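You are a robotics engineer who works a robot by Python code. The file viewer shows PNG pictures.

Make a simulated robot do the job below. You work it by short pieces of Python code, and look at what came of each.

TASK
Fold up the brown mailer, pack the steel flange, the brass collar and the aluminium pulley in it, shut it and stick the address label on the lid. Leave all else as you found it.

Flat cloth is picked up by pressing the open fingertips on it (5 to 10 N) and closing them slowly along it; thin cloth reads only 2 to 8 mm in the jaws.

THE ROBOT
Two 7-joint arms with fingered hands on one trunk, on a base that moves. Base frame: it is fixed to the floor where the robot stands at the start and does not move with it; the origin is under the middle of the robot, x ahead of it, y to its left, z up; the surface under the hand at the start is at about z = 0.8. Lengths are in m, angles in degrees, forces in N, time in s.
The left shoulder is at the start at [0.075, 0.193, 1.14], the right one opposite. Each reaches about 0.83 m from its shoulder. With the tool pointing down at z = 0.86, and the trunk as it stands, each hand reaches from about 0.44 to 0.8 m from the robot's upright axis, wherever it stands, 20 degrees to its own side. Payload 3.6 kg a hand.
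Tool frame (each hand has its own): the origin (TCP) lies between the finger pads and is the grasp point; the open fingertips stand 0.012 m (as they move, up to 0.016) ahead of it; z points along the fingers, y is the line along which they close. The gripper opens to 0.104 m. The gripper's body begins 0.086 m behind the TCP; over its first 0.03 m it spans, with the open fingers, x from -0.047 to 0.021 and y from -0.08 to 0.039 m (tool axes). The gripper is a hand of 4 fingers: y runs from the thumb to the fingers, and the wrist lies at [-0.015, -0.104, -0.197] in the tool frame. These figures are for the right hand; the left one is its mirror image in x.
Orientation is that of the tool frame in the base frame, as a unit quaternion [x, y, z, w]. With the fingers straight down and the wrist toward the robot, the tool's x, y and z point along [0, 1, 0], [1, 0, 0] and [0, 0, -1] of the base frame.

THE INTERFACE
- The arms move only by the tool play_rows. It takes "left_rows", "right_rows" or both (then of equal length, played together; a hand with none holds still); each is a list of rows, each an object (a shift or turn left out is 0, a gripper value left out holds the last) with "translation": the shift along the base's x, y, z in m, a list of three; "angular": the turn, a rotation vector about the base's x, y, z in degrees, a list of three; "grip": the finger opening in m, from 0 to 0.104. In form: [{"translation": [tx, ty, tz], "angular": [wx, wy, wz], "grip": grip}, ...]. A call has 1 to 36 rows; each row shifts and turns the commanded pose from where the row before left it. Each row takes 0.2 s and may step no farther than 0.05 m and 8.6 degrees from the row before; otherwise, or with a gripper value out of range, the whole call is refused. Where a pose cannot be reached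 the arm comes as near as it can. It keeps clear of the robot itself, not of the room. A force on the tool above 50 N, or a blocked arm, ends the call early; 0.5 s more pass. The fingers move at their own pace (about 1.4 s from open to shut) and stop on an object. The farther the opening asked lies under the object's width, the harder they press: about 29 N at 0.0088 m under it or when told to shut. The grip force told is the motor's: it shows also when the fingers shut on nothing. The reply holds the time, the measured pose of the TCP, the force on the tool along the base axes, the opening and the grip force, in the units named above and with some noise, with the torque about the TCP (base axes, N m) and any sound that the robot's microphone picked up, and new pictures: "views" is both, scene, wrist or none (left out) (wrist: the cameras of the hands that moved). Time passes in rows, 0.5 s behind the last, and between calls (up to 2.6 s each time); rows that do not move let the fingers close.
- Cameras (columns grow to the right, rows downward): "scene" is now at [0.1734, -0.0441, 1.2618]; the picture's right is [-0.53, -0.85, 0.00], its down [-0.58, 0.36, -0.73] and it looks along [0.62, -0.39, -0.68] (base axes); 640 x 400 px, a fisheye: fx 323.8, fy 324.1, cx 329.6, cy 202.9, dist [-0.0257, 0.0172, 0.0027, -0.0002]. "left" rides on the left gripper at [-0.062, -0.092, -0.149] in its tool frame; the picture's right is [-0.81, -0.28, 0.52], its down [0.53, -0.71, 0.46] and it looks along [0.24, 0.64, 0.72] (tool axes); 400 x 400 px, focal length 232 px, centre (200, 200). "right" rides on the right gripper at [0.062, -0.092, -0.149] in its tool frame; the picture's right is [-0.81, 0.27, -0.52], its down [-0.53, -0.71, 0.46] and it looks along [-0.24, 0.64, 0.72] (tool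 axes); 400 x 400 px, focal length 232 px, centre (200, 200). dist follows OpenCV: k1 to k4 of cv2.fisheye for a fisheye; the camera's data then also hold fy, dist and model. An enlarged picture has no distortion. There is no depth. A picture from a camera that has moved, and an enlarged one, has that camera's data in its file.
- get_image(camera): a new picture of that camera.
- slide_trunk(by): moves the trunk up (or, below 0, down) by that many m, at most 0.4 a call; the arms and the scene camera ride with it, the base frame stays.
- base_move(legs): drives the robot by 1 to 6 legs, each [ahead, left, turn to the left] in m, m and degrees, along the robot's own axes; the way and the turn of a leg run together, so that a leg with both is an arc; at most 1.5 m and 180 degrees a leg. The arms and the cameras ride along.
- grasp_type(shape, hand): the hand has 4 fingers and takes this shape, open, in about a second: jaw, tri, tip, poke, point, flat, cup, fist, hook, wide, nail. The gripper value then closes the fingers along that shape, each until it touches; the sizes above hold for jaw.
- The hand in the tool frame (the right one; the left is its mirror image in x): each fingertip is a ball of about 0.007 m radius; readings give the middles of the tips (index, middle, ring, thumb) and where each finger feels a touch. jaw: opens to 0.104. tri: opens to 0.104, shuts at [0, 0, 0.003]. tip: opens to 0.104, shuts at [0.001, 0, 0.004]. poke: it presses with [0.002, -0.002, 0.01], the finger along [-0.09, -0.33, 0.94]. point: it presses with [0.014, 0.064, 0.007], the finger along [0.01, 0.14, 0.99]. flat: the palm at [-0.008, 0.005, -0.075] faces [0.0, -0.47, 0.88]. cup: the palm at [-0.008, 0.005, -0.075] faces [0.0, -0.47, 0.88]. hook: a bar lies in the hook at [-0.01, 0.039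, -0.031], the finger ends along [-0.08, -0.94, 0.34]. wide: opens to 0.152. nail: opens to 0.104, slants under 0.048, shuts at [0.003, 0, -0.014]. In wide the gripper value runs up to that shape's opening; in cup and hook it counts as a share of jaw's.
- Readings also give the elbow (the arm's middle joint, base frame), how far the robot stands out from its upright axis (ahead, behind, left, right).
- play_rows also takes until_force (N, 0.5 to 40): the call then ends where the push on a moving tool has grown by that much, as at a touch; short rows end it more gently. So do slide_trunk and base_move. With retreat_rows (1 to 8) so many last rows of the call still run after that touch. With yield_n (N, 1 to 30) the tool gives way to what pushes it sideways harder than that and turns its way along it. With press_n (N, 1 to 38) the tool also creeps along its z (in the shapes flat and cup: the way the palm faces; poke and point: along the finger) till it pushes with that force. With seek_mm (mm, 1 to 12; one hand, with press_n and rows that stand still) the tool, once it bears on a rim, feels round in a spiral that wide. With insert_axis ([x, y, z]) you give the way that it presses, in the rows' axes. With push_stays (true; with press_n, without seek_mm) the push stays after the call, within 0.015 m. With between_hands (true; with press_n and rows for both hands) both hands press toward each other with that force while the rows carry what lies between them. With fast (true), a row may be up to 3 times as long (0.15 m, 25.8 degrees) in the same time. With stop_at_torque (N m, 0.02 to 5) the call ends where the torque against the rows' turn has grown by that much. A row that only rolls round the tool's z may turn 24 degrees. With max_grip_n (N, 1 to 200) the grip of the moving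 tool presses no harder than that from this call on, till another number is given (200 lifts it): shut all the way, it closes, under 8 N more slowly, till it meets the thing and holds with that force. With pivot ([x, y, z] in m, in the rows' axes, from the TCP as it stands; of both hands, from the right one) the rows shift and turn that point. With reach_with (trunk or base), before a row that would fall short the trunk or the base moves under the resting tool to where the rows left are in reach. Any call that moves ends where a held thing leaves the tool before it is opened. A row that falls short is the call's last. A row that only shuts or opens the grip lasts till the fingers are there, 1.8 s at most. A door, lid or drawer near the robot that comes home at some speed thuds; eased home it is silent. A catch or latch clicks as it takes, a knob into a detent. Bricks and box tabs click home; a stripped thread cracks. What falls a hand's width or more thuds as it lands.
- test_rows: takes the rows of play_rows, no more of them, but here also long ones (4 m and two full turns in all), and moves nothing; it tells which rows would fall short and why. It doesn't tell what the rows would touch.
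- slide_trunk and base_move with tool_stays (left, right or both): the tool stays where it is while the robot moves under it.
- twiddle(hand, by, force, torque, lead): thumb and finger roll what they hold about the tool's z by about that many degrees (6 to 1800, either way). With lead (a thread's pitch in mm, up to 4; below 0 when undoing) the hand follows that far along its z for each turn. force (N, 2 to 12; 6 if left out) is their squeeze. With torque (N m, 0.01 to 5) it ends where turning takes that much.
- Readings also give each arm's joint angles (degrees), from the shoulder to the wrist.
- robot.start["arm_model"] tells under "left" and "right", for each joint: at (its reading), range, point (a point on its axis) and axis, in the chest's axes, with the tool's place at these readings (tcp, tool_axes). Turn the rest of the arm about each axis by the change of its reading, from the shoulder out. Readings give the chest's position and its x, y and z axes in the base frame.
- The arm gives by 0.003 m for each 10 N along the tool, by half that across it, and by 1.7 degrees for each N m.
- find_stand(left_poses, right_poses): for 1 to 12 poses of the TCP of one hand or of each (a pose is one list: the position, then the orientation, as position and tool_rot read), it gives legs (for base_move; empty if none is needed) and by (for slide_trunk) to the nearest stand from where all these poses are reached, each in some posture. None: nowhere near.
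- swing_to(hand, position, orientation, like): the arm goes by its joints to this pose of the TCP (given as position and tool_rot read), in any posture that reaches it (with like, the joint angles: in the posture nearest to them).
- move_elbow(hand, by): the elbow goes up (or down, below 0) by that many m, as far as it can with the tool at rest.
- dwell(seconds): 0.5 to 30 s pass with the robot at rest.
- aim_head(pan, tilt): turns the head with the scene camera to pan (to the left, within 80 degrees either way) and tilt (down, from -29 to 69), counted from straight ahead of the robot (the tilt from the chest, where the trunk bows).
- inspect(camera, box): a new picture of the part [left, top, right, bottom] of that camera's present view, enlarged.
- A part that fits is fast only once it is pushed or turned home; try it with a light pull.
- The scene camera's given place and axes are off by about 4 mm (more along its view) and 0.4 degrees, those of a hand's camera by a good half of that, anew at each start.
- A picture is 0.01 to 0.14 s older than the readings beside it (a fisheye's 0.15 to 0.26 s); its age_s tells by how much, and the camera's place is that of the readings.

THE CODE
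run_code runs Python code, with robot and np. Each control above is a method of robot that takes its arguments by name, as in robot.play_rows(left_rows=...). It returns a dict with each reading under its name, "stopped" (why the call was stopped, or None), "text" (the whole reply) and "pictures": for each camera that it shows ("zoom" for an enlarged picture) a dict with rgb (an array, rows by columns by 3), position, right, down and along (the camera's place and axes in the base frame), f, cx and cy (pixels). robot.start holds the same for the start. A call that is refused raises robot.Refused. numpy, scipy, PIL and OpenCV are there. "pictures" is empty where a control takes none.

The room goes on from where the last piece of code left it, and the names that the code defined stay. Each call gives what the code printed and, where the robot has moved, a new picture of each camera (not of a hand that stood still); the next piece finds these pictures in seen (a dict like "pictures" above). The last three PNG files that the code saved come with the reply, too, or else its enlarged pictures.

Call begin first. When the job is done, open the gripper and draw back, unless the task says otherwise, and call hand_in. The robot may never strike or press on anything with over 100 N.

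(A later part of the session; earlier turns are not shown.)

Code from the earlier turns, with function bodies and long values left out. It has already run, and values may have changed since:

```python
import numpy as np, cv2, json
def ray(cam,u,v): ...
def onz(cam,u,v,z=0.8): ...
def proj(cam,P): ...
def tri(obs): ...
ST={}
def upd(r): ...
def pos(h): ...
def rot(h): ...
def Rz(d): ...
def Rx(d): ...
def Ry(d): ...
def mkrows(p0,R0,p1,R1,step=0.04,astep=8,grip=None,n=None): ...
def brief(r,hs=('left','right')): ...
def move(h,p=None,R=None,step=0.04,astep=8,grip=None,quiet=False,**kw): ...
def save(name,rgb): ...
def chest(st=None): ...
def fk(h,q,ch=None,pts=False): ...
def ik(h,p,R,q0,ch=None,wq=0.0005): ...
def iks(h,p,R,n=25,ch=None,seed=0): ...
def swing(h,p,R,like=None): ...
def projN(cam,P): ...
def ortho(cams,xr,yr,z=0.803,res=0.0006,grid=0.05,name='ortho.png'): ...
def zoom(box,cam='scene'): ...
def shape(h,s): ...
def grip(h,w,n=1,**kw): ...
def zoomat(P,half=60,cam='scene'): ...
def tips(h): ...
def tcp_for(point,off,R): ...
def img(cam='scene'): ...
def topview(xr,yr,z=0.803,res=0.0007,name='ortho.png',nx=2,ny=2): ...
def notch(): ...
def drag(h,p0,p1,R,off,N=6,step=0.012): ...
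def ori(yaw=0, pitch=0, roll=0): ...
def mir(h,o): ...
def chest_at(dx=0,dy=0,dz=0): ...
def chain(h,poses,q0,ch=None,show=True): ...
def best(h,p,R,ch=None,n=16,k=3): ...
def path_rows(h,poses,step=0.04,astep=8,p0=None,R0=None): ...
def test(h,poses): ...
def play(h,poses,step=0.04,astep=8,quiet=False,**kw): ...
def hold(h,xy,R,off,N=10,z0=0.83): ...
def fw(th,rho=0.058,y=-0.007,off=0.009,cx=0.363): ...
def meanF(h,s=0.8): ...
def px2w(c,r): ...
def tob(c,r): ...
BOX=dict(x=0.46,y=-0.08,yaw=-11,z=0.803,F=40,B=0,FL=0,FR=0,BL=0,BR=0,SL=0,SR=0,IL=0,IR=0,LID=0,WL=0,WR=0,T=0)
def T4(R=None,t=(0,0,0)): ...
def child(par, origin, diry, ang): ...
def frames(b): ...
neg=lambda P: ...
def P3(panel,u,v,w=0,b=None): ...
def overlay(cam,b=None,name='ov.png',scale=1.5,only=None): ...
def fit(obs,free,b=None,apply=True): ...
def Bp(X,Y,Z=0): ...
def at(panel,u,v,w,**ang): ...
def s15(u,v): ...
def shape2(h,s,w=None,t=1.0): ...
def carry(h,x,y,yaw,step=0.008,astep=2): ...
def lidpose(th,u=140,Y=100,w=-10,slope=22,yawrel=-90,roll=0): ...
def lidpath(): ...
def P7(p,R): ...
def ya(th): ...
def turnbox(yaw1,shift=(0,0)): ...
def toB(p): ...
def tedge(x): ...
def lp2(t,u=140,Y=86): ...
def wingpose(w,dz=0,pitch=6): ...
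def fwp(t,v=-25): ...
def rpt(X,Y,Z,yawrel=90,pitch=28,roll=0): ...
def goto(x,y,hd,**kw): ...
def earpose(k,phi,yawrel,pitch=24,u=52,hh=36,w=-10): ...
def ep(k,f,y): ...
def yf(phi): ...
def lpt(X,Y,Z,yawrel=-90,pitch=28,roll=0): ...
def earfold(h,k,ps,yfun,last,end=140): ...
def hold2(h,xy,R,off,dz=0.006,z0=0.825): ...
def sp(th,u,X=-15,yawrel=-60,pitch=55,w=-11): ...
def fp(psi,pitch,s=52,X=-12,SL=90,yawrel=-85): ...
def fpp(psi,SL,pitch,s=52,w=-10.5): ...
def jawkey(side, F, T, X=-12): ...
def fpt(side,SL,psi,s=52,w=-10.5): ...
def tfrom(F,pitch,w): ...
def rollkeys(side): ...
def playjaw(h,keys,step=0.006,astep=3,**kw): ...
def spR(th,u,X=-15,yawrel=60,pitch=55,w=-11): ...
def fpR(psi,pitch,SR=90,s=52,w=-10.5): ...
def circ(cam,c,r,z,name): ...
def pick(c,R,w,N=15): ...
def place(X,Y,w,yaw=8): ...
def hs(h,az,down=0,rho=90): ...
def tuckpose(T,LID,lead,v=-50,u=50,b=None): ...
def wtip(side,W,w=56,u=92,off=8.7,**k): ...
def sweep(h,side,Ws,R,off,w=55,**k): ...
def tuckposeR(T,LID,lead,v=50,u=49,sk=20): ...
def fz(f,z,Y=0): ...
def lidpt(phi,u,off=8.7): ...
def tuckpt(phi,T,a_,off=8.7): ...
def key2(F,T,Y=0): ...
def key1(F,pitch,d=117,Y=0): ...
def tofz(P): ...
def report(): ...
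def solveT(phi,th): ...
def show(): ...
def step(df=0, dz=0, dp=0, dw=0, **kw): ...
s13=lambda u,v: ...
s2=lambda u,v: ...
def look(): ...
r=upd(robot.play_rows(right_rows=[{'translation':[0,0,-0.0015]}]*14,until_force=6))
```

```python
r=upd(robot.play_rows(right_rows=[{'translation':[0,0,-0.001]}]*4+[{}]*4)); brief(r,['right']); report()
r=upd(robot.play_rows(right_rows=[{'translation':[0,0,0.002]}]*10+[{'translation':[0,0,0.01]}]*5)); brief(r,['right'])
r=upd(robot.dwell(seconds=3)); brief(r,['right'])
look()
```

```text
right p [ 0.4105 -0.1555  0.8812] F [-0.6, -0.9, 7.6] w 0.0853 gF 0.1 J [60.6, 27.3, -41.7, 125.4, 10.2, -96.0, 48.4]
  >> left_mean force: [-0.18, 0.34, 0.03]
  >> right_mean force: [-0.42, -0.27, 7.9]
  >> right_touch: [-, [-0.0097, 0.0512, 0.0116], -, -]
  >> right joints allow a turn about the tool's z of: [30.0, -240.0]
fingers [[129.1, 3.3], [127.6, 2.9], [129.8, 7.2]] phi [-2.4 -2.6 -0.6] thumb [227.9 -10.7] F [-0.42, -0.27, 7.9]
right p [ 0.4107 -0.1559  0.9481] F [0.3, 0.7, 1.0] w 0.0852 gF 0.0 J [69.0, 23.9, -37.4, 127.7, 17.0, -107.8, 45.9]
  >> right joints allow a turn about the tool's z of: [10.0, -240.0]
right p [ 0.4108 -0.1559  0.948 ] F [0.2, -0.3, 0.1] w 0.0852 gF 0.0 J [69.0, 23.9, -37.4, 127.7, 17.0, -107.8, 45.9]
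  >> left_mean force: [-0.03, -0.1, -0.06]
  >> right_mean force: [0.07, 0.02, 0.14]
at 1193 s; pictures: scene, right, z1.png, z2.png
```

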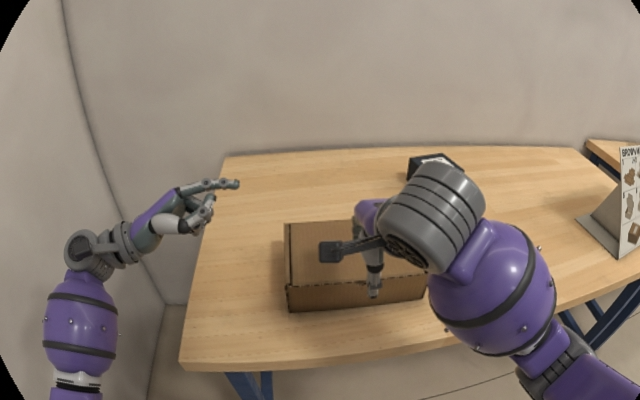

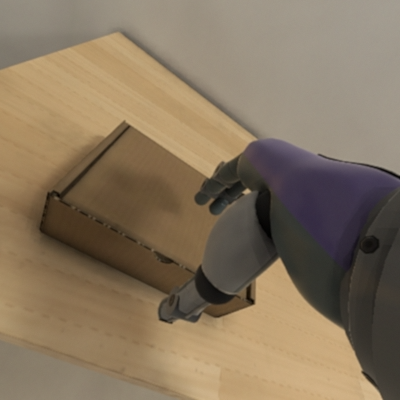

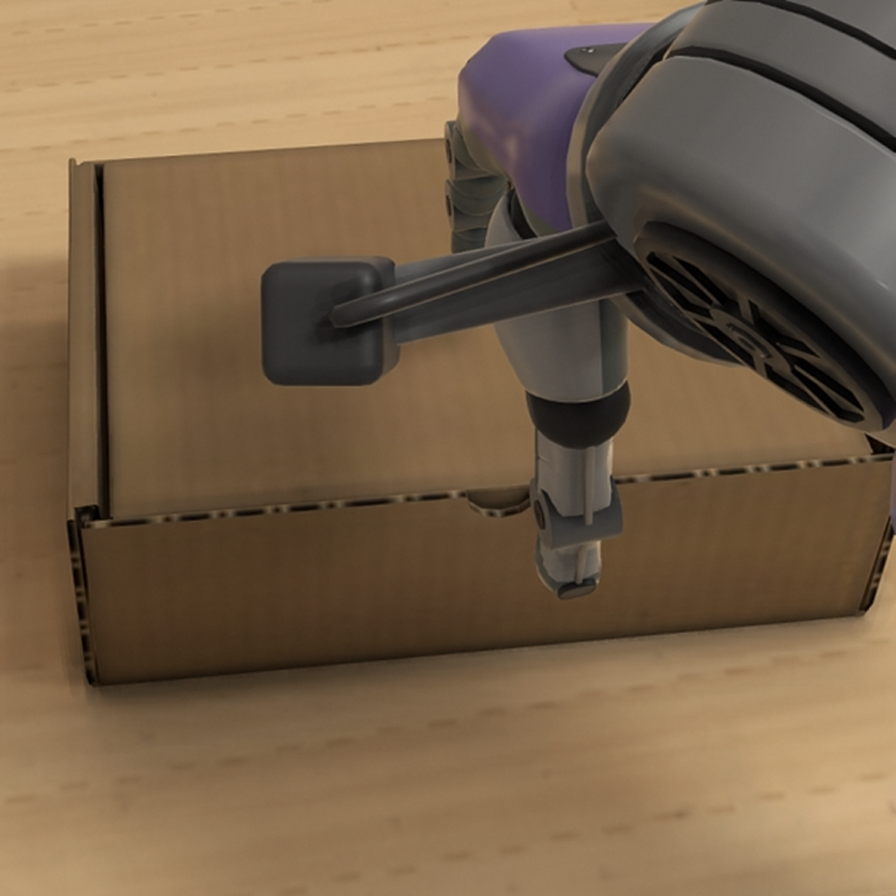

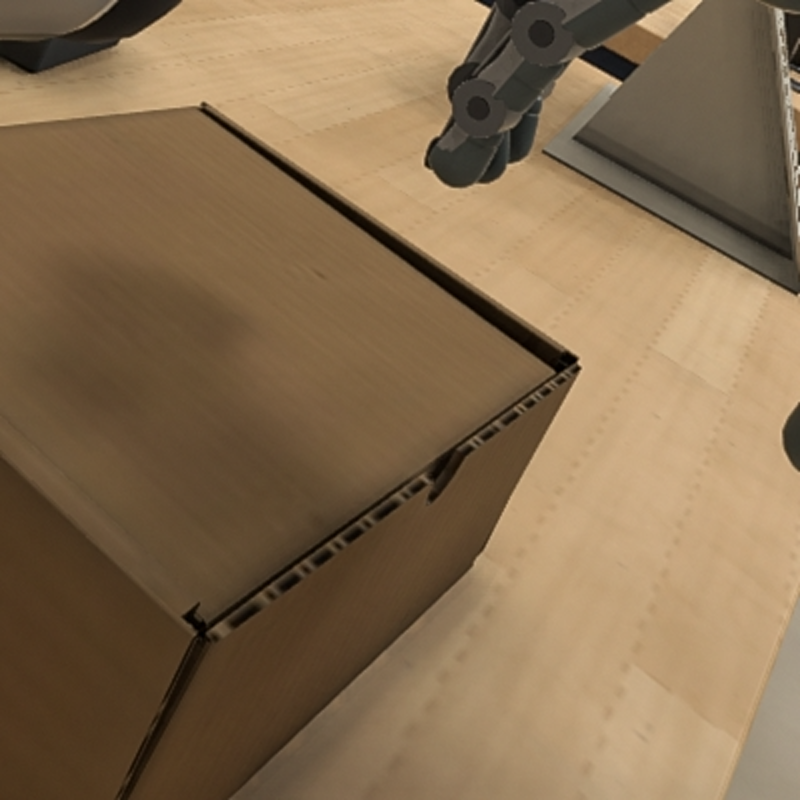

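```python
BOX.update(LID=92.5,T=88)
ps=[(np.array([0.44,-0.33,1.0]),ori(15,35))]
if 'every row' in test('right',ps): play('right',ps,grip=None) if False else play('right',ps)
ps=[(np.array([0.40,0.20,1.03]),hs('left',-60,25,40))]
if 'every row' in test('left',ps): play('left',ps)
print(ST['left_elbow'],ST['right_elbow'],ST['stands out'])
goto(0.0,-0.28,0.0)
upd(robot.aim_head(pan=-8,tilt=30))
```

```text
every row is in reach
right fingertips at the last pose, as now bent (base frame): [[0.479, -0.313, 1.024], [0.483, -0.329, 1.024], [0.485, -0.345, 1.028], [0.401, -0.339, 0.968]]
right p [ 0.4397 -0.3313  0.9981] F [0.5, 0.8, -0.2] w 0.0852 gF 0.1 J [32.7, 59.6, 1.8, 129.3, 40.6, -45.7, 27.3]
  >> right joints allow a turn about the tool's z of: [130.0, -20.0]
   err [-0.0003 -0.0013 -0.0019] 0.4
every row is in reach
left fingertips at the last pose, as now bent (base frame): [[0.437, 0.194, 1.082], [0.373, 0.251, 1.044], [0.376, 0.264, 1.035], [0.4, 0.212, 1.073]]
left p [0.3977 0.1994 1.0311] F [0.2, -0.6, -0.1] w 0.0002 gF 0.0 J [29.1, 28.7, 29.2, 115.1, 98.6, -55.5, -13.1]
  >> left joints allow a turn about the tool's z of: [170.0, -170.0]
   err [-0.0023 -0.0006  0.0011] 0.4
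[0.0024, 0.2865, 0.8866] [0.019, -0.5283, 0.9972] [0.591, 0.262, 0.498, 0.54]
base [-0.0014, -0.2793, -0.1] None [0.591, 0.262, 0.498, 0.54]
at 1200 s; pictures: scene, right, left
```

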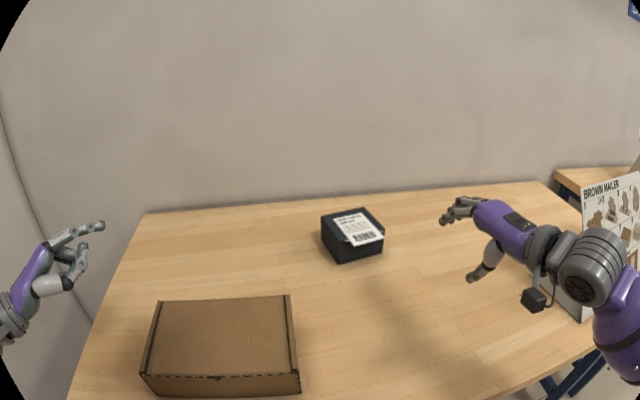

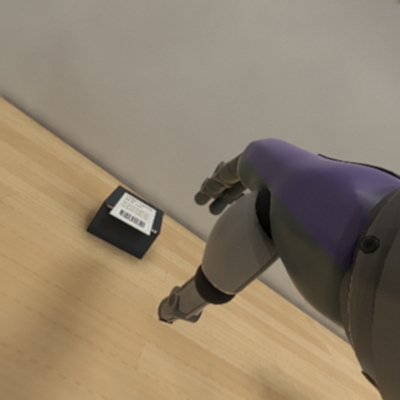

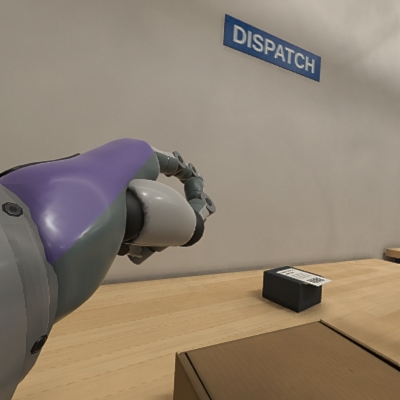

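```python
def big(z,n,s=1.5): save(n,cv2.resize(np.ascontiguousarray(z['rgb']).astype(np.uint8),None,fx=s,fy=s,interpolation=cv2.INTER_CUBIC))
LS=zoom([308,190,398,280]); big(LS,'z1.png',1.4)
LR=zoom([80,175,170,265],'right'); big(LR,'z2.png',2)
LL=zoom([256,250,336,330],'left'); big(LL,'z3.png',2)
```

```text
at 1200 s; pictures: z1.png, z2.png, z3.png
```

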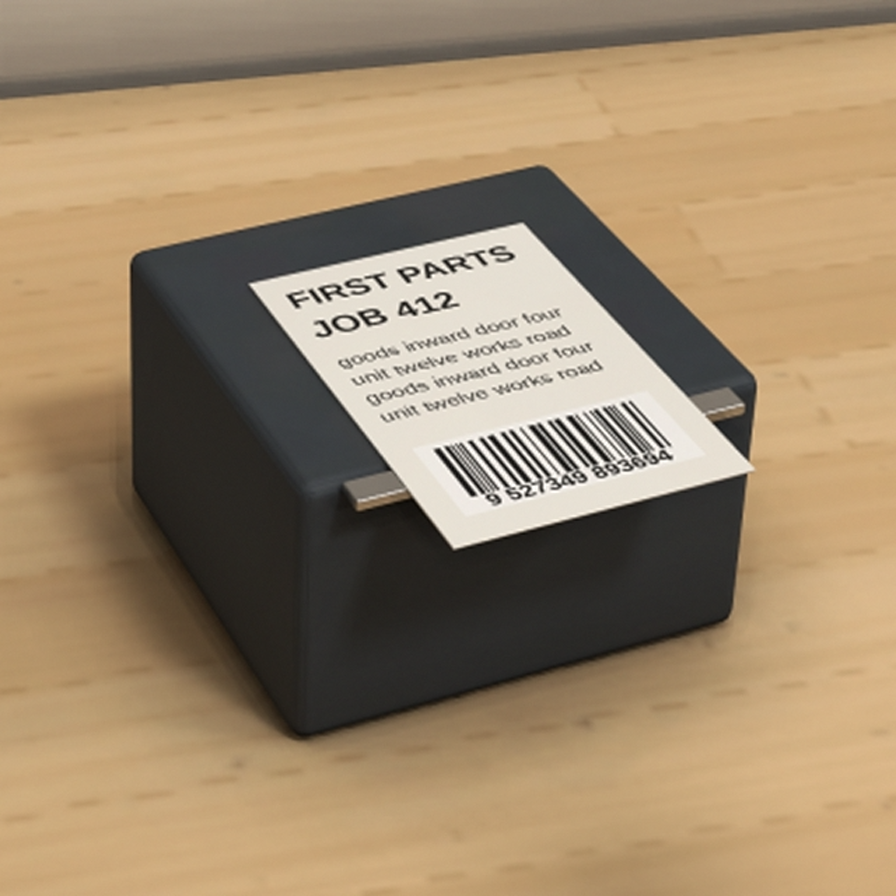

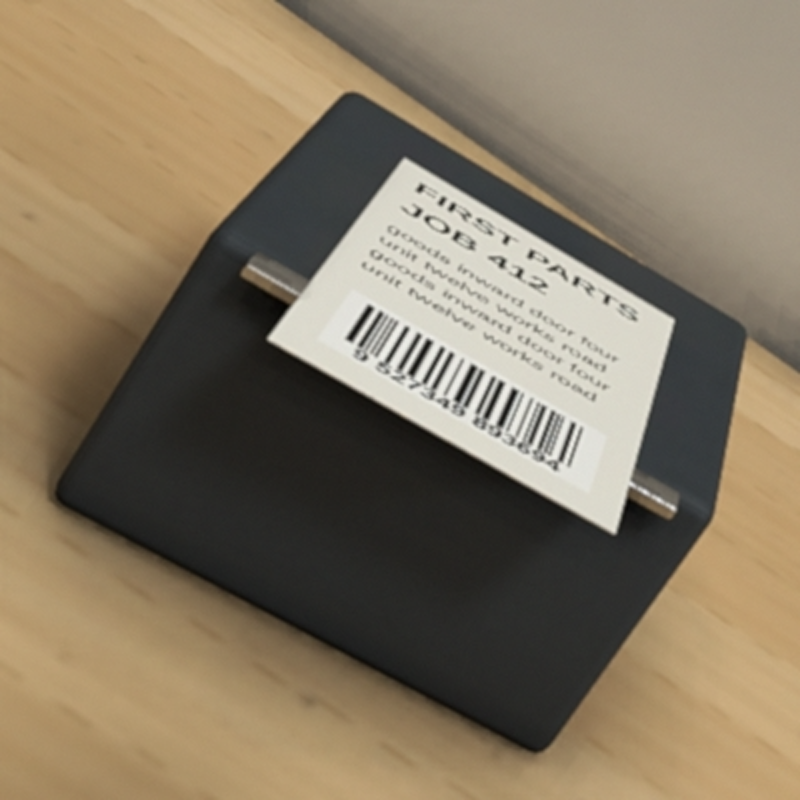

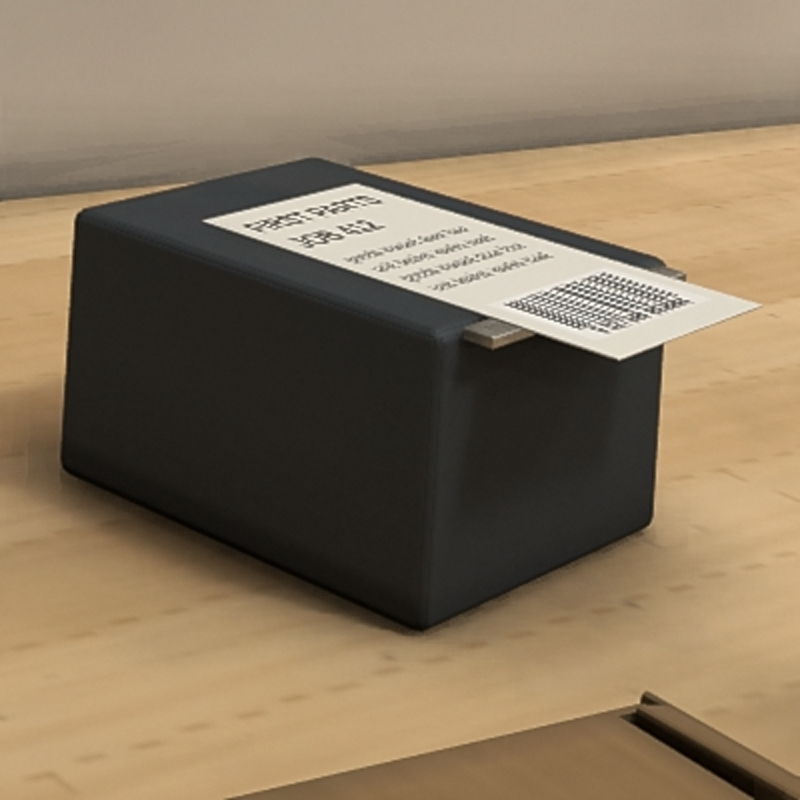

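```python
sc=lambda s:(lambda u,v:((u+.5)/s-.5,(v+.5)/s-.5))
s14=sc(1.4); s2=sc(2)
pts={'backL':((249,284),(405,158),(203,220)),'backR':((523,223),(675,319),(357,183)),'frontL':((454,549),(267,340),(618,360)),'frontR':((755,469),(615,535),(763,305)),
 'barL':((356,503),(241,273),(494,342)),'barR':((746,406),(673,512),(688,273)),'botFL':((300,738),(56,497),(424,630)),'botFR':((731,620),(541,752),(651,527))}
LP={}
for k,(a,b,c) in pts.items():
    P,e=tri([(LS,*s14(*a)),(LR,*s2(*b)),(LL,*s2(*c))]); LP[k]=P; print(k,P.round(4),e)
for a,b in (('backL','backR'),('frontL','frontR'),('backL','frontL'),('backR','frontR'),('barL','barR')):
    d=LP[a]-LP[b]; print(a,b,round(np.linalg.norm(d)*1000,1),round(np.degrees(np.arctan2(d[1],d[0])),1))
ax=(LP['backL']+LP['backR']-LP['frontL']-LP['frontR']); ax/=np.linalg.norm(ax); fm=(LP['frontL']+LP['frontR'])/2
print('bar',((LP['barL']+LP['barR'])/2-fm)@ax,'face',((LP['botFL']+LP['botFR'])/2-fm)@ax)
```

```text
backL [ 0.8262 -0.3885  0.8792] [array([-6.6,  0.4]), array([ 5., -1.]), array([2.7, 3. ])]
backR [ 0.8441 -0.4609  0.8797] [array([-7.8,  0. ]), array([ 5. , -0.4]), array([2.9, 2.6])]
frontL [ 0.7171 -0.417   0.8788] [array([-7.5, -1.5]), array([ 6., -1.]), array([4.4, 4.2])]
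frontR [ 0.7353 -0.4894  0.8795] [array([-8.5, -1.5]), array([ 6. , -0.8]), array([4.3, 3.9])]
barL [ 0.7374 -0.3995  0.877 ] [array([-6.1,  1.1]), array([ 6.9, -2.8]), array([3.5, 4.4])]
barR [ 0.7607 -0.4944  0.8786] [array([-9.6, -1.4]), array([ 6.4, -0.6]), array([4.4, 3.9])]
botFL [ 0.7431 -0.3892  0.8067] [array([-4.7, -2.6]), array([ 3.2, -0.2]), array([3.2, 3.4])]
botFR [ 0.7718 -0.5004  0.8066] [array([-8.5, -3. ]), array([3.4, 2.3]), array([3.6, 1.9])]
backL backR 74.6 103.9
frontL frontR 74.7 104.1
backL frontL 112.7 14.7
backR frontR 112.4 14.7
barL barR 97.7 103.8
bar 0.023630660406983254 face 0.032128107287529246
at 1200 s; pictures: none, as the robot has not moved
```

```python
LYAW=14.4; LZ=0.877
lax=Rz(LYAW).apply([1,0,0]); lay=Rz(LYAW).apply([0,1,0]); LF=np.array([fm[0],fm[1],LZ])
shape2('right','tri',0.028)
Rp=ori(LYAW,63)
def labpose(d,dz=0.0,dy=0.0,R=None):
    R=R or Rp; return LF+lax*d+lay*dy+[0,0,dz]-R.apply([0,0,0.003]),R
ps=[labpose(-0.07,0.04),labpose(-0.03,0.003)]
t=test('right',ps+[labpose(0.016,0.002)])
q=chain('right',ps+[labpose(0.016,0.002)],ST['right_joint angles'])
```

```text
right tri 0.0255 [[0.0082, 0.0204, 0.004], [-0.0084, 0.0206, 0.0042], [-0.0248, -0.0066, -0.056], [-0.0001, -0.0209, 0.0027]]
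every row is in reach
right fingertips at the last pose, as now bent (base frame): [[0.748, -0.438, 0.895], [0.753, -0.453, 0.896], [0.694, -0.486, 0.898], [0.731, -0.451, 0.859]]
0 [ 42.  26. -13.  96.  19.  -2.   9.] e 0.0000 0.0 mg 48 elbow [ 0.16 -0.6   0.88] wrist [ 0.44 -0.54  0.91]
1 [ 49.  23. -19.  80.  18.   7.  10.] e 0.0000 0.0 mg 46 elbow [ 0.2  -0.58  0.89] wrist [ 0.48 -0.53  0.88]
2 [ 59.  20. -24.  67.  18.  11.  11.] e 0.0000 0.0 mg 43 elbow [ 0.24 -0.57  0.91] wrist [ 0.53 -0.52  0.88]
at 1204 s; pictures: scene, right
```

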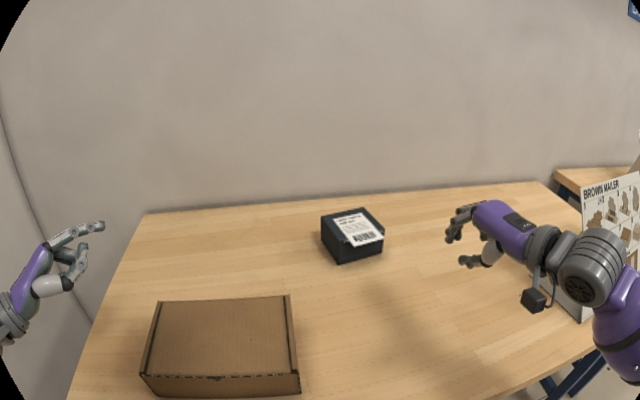

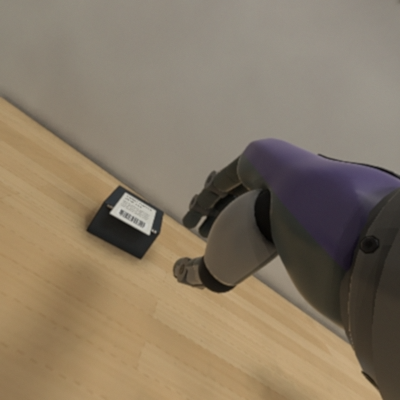

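```python
play('right',ps[:1],step=0.03,astep=6,quiet=True); print(ST['right_elbow'])
play('right',ps[1:],step=0.012,until_force=4); print(ST['right_elbow'],tips('right').round(4))
def marks(z,P,s=1):
    im=cv2.resize(np.ascontiguousarray(z['rgb']).astype(np.uint8),None,fx=s,fy=s,interpolation=cv2.INTER_CUBIC)
    for p in P:
        u,v=proj(z,p); cv2.drawMarker(im,(int((u+.5)*s),int((v+.5)*s)),(0,255,255),cv2.MARKER_CROSS,10,1)
    return im
cor=[LF+lay*0.0373,LF-lay*0.0373]
zr=zoomat(LF,70,'right'); save('z1.png',marks(zr,cor+list(tips('right')),2))
zl=zoomat(LF-lax*0.01,35,'left'); save('z2.png',marks(zl,cor+list(tips('right')),2))
```

```text
[0.1621, -0.5996, 0.8857]
right p [ 0.6927 -0.4617  0.8823] F [0.5, -0.6, -0.5] w 0.0272 gF 0.0 J [48.7, 22.3, -18.2, 80.5, 12.7, 6.9, 14.2]
  >> right joints allow a turn about the tool's z of: [40.0, -280.0]
   err [-0.0019 -0.0003  0.0009] 0.3
[0.1959, -0.58, 0.8904] [[ 0.7032 -0.4513  0.8993]
 [ 0.7075 -0.4678  0.8991]
 [ 0.6491 -0.4997  0.9003]
 [ 0.6855 -0.4633  0.8614]]
at 1209 s; pictures: scene, right, z1.png, z2.png
```

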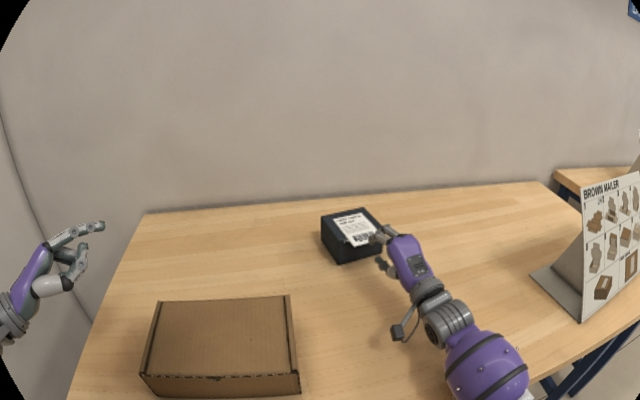

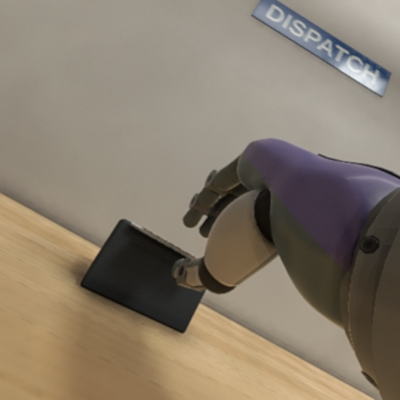

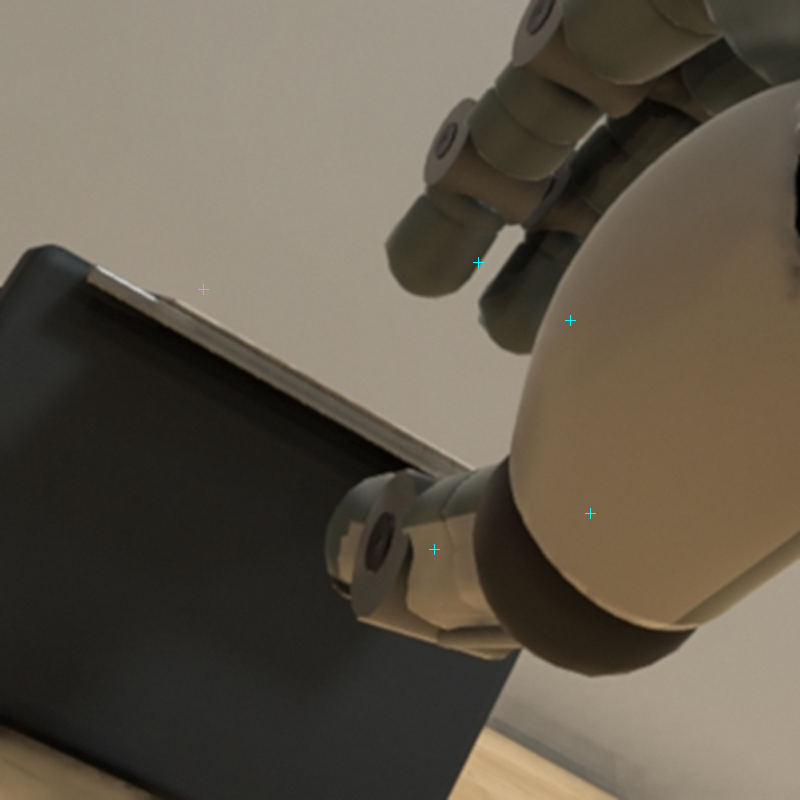

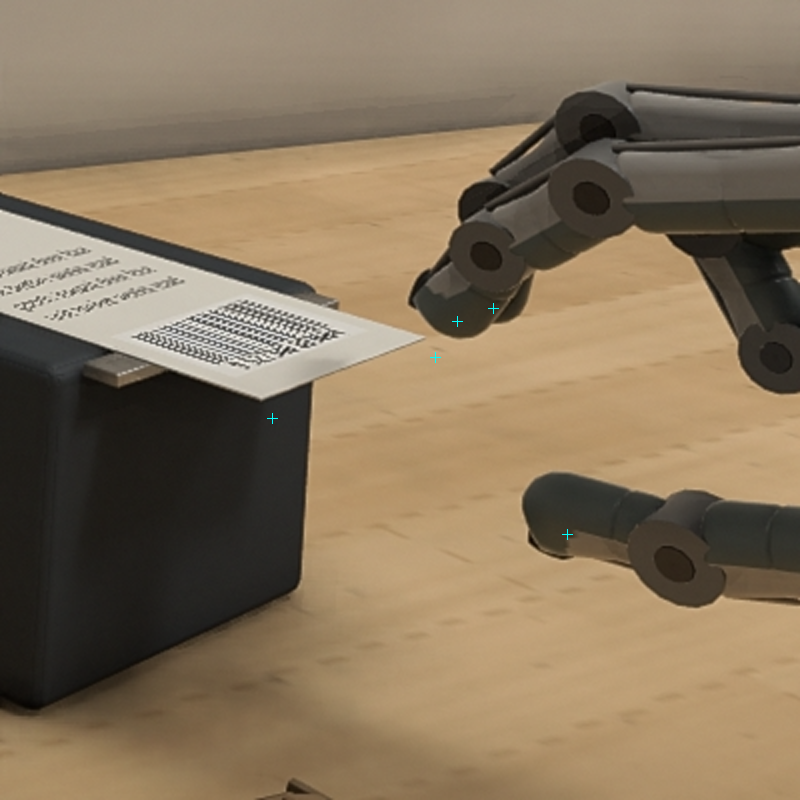

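```python
play('right',[labpose(0.017,0.0005,-0.002)],step=0.008,until_force=3); print(tips('right').round(4))
zl=zoomat(LF+lax*0.01,35,'left'); save('z1.png',marks(zl,cor+list(tips('right')),2))
r=grip('right',0.0,1,max_grip_n=10); r=upd(robot.dwell(seconds=0.8)); brief(r,['right']); print(tips('right').round(4))
zl=zoomat(LF+lax*0.01,35,'left'); save('z2.png',marks(zl,cor+list(tips('right')),2))
```

```text
right p [ 0.7401 -0.4519  0.8776] F [-0.1, -0.5, -0.2] w 0.0272 gF 0.0 J [58.6, 18.7, -22.2, 65.6, 12.1, 11.8, 14.7]
  >> right joints allow a turn about the tool's z of: [50.0, -280.0]
   err [-0.0005 -0.0003 -0.0013] 0.3
[[ 0.7506 -0.4416  0.8946]
 [ 0.7548 -0.4581  0.8944]
 [ 0.6962 -0.4896  0.8955]
 [ 0.7329 -0.4534  0.8567]]
right p [ 0.7415 -0.4498  0.8784] F [0.1, 0.8, 1.2] w 0.0001 gF 10.1 J [58.5, 18.6, -22.1, 65.4, 12.1, 12.3, 14.6]
  >> left_mean force: [-0.12, 0.1, 0.23]
  >> right_mean force: [-0.19, 0.01, 1.91]
  >> right_touch: [[0.0093, 0.0014, 0.0058], [-0.0059, 0.0041, 0.01], -, [-0.0001, -0.0052, -0.0066]]
[[ 0.7437 -0.4394  0.8824]
 [ 0.7513 -0.4567  0.8822]
 [ 0.689  -0.4888  0.9015]
 [ 0.7411 -0.4499  0.8708]]
at 1214 s; pictures: scene, right, z1.png, z2.png
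```

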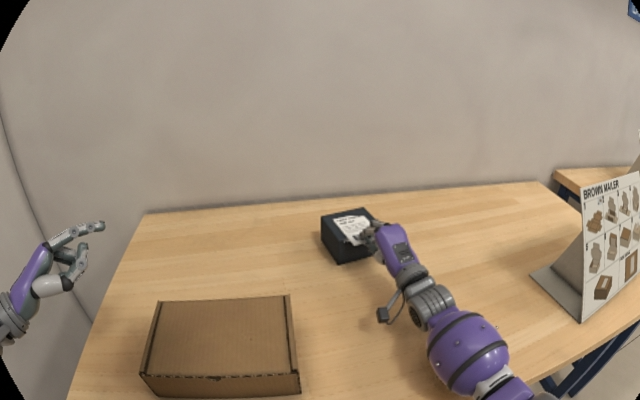

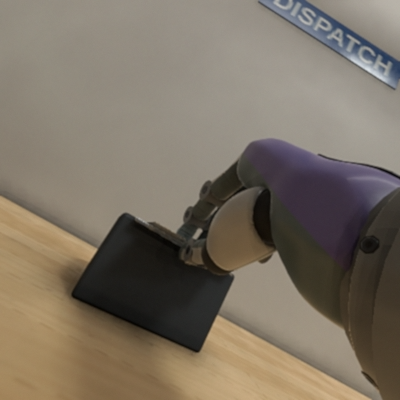

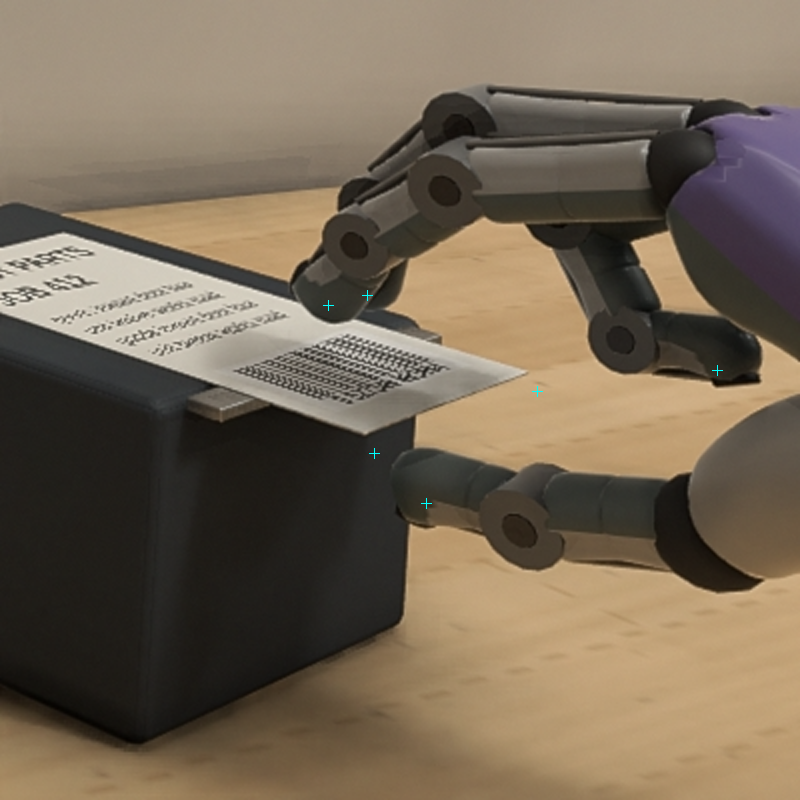

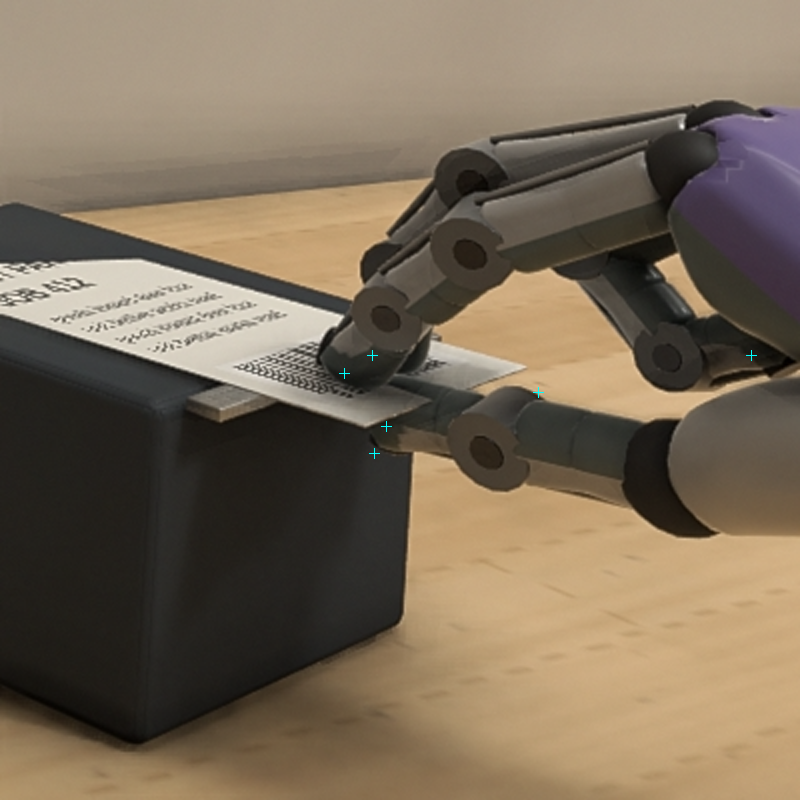

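```python
for i in range(3):
    d=(-lax*0.0005+np.array([0,0,0.0015])).tolist()
    r=upd(robot.play_rows(right_rows=[{'translation':d}]*3+[{}]*3,until_force=7)); brief(r,['right'])
    if r.get('stopped'): break
zl=zoomat(LF+lax*0.03,40,'left'); save('z2.png',marks(zl,[],2))
zs=zoomat(LF+lax*0.03,45,'scene'); save('z1.png',marks(zs,[],1.2))
```

```text
right p [ 0.7395 -0.4515  0.8836] F [0.8, -0.8, 1.6] w 0.0001 gF 10.0 J [58.3, 18.9, -21.9, 66.9, 12.2, 11.0, 14.6]
  >> left_mean force: [0.06, 0.31, 0.46]
  >> right_mean force: [0.1, 0.38, 1.57]
  >> right_touch: [[0.009, 0.0005, 0.0052], [-0.0072, 0.0025, 0.0086], -, [-0.0003, -0.0041, -0.0055]]
  >> right joints allow a turn about the tool's z of: [50.0, -280.0]
right p [ 0.7383 -0.4521  0.8865] F [1.1, 0.0, 1.2] w 0.0001 gF 9.8 J [57.9, 19.3, -21.6, 68.4, 12.2, 9.9, 14.6]
  >> left_mean force: [-0.38, 0.29, -0.1]
  >> right_mean force: [0.25, -0.01, 0.62]
  >> right_touch: [[0.0087, 0.0007, 0.0046], [-0.008, 0.0022, 0.0066], -, [0.0001, -0.0027, -0.0036]]
  >> right joints allow a turn about the tool's z of: [40.0, -280.0]
right p [ 0.7344 -0.4522  0.8913] F [0.0, -0.4, 0.5] w 0.0001 gF 9.9 J [57.5, 19.6, -21.3, 69.9, 12.3, 8.9, 14.6]
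  >> left_mean force: [0.01, 0.01, -0.06]
  >> right_mean force: [0.09, -0.01, 0.76]
  >> right_touch: [[0.0078, 0.0014, 0.0045], [-0.0092, 0.001, 0.0067], -, [-0.0001, -0.0022, -0.0004]]
  >> right joints allow a turn about the tool's z of: [40.0, -280.0]
at 1218 s; pictures: scene, right, z2.png, z1.png
```

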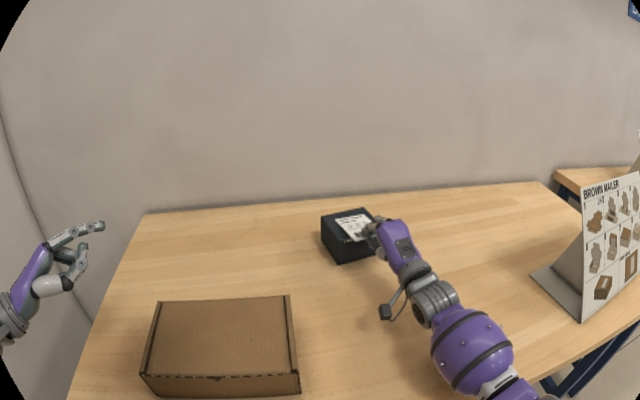

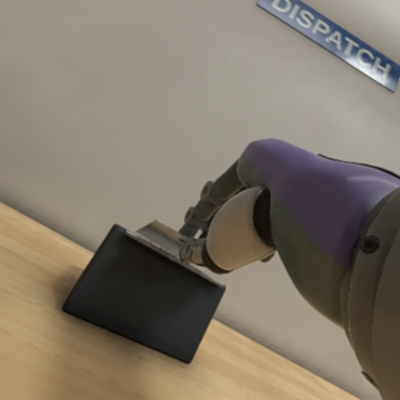

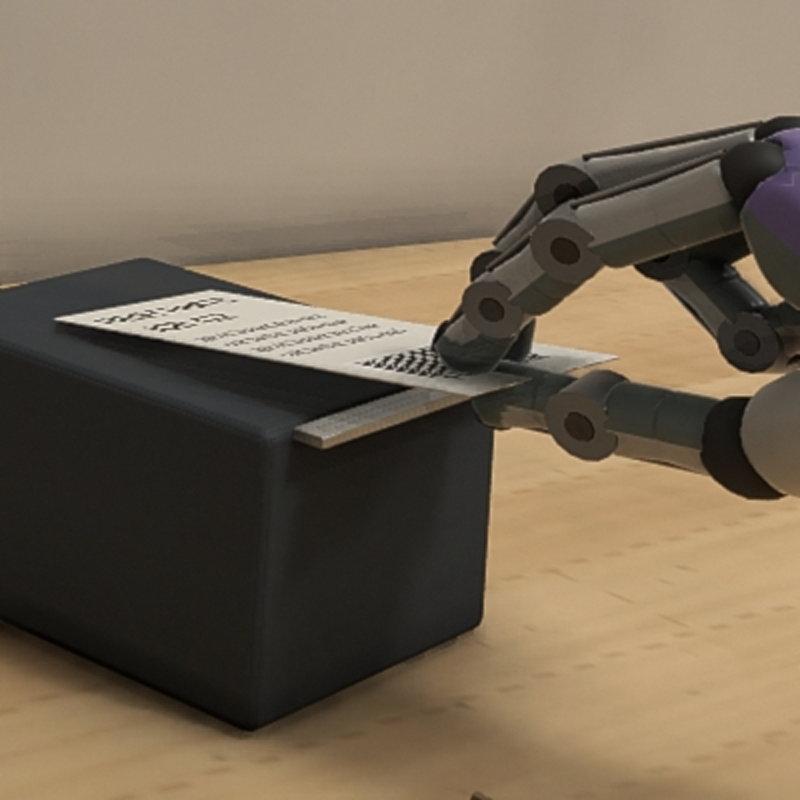

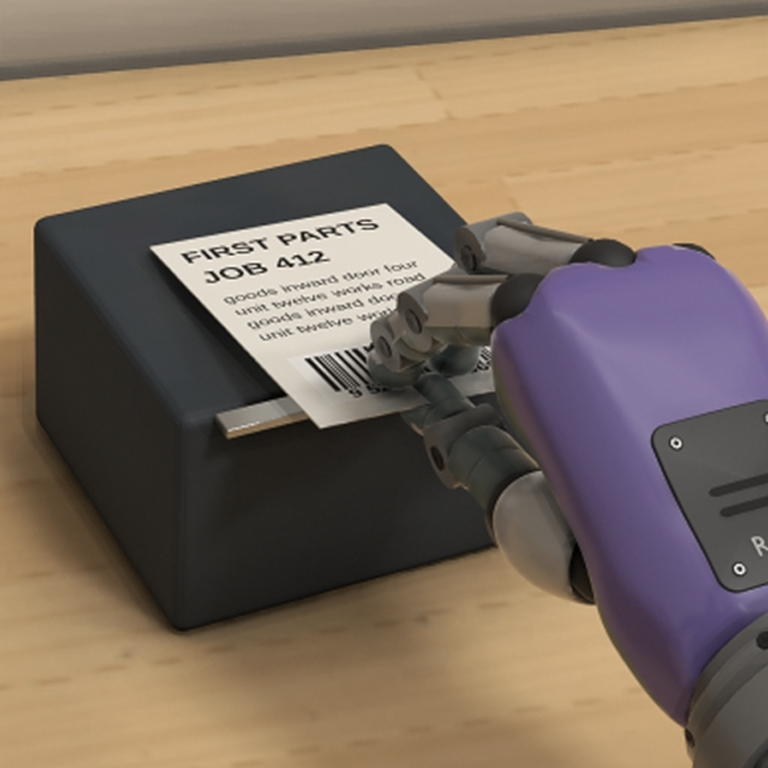

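```python
p=pos('right')
play('right',[(p-lax*0.006+[0,0,0.03],ori(LYAW,68)),(p-lax*0.02+[0,0,0.075],ori(LYAW,75))],step=0.004,astep=1.5,until_force=6)
print(meanF('right',0.6))
zl=zoomat(pos('right')+lax*0.03-[0,0,0.02],50,'left'); save('z2.png',marks(zl,[],2))
zs=zoomat(pos('right')+lax*0.03-[0,0,0.02],55,'scene'); save('z1.png',marks(zs,[],1.2))
```

```text
right p [ 0.7178 -0.4572  0.9662] F [0.3, 0.6, -0.2] w 0.0001 gF 10.0 J [54.7, 20.0, -16.5, 78.8, 12.3, 13.4, 13.5]
  >> right_touch: [[0.0078, 0.0016, 0.0029], [-0.0081, 0.0003, 0.0041], -, [0.0003, -0.0006, 0.0031]]
  >> right joints allow a turn about the tool's z of: [50.0, -270.0]
   err [ 0.0028 -0.     -0.0001] 0.0
[ 0.3  -0.15  0.07]
at 1223 s; pictures: scene, right, z2.png, z1.png
```

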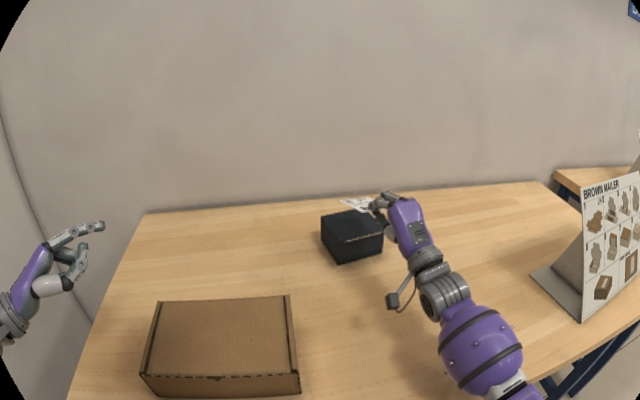

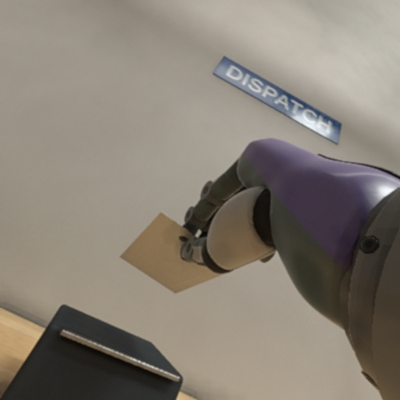

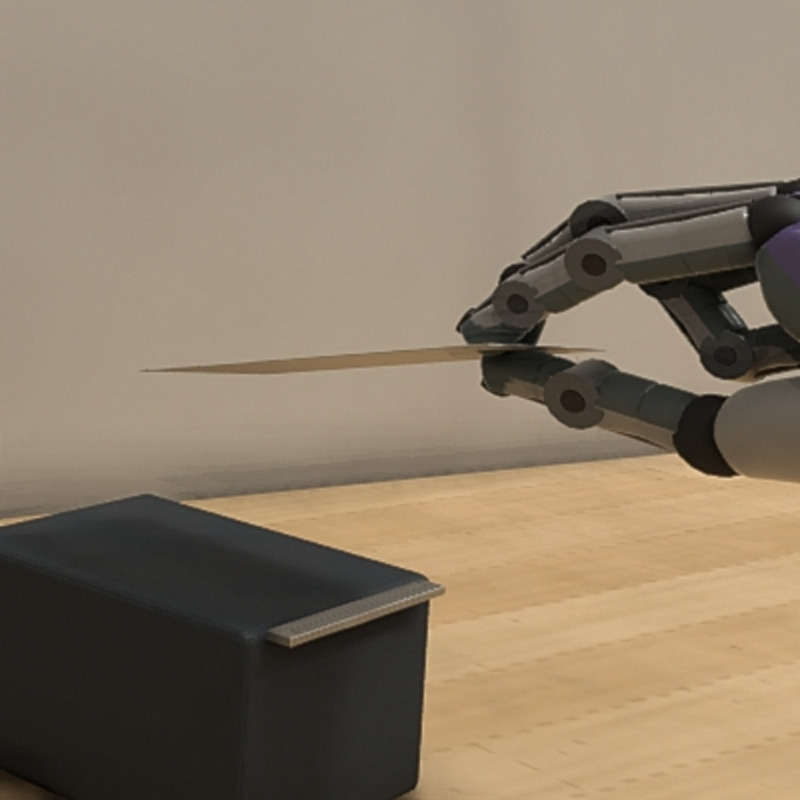

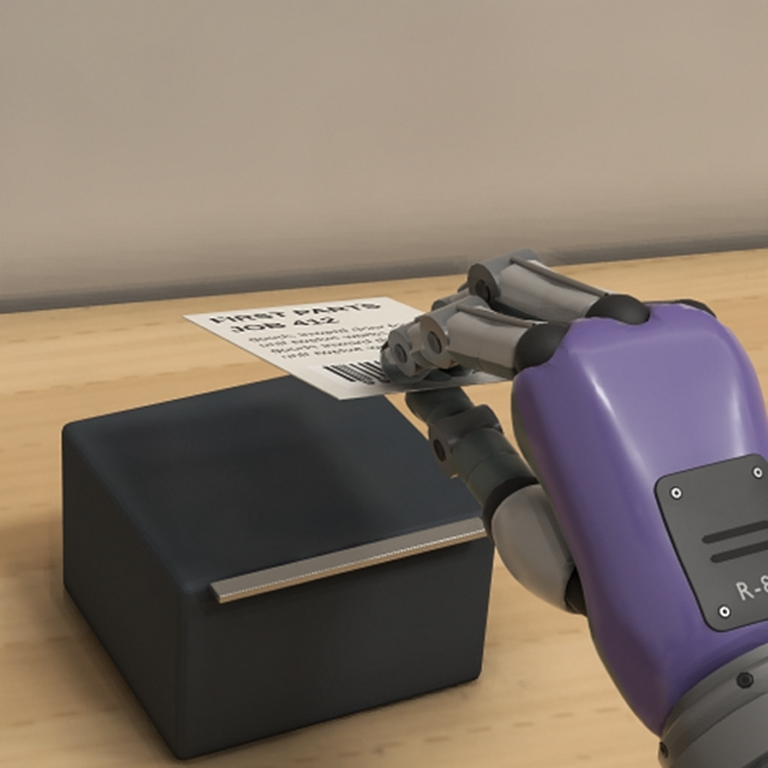

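```python
play('right',[(np.array([0.63,-0.43,1.01]),ori(5,75))],step=0.015,astep=3,quiet=True)
goto(-0.15,-0.03,0.0)
upd(robot.aim_head(pan=-8,tilt=36))
print(pos('right'),ST['right_elbow'],ST['right_grip_force'],ST.get('right_touch'))
cr=img('right'); save('z3.png',marks(cr,[],2))
ZS=zoomat(Bp(0,0,130),85,'scene'); save('z1.png',marks(ZS,[],1.4))
```

```text
base [-0.1523, -0.0296, -0.3] None [0.646, 0.262, 0.498, 0.26]
[ 0.4792 -0.1764  1.0114] [-0.0032, -0.2322, 0.8514] 10.1 [[0.0072, 0.001, 0.0033], [-0.008, -0.0003, 0.004], None, [-0.0003, 0.0003, 0.0031]]
at 1229 s; pictures: scene, right, left, z3.png, z1.png
```

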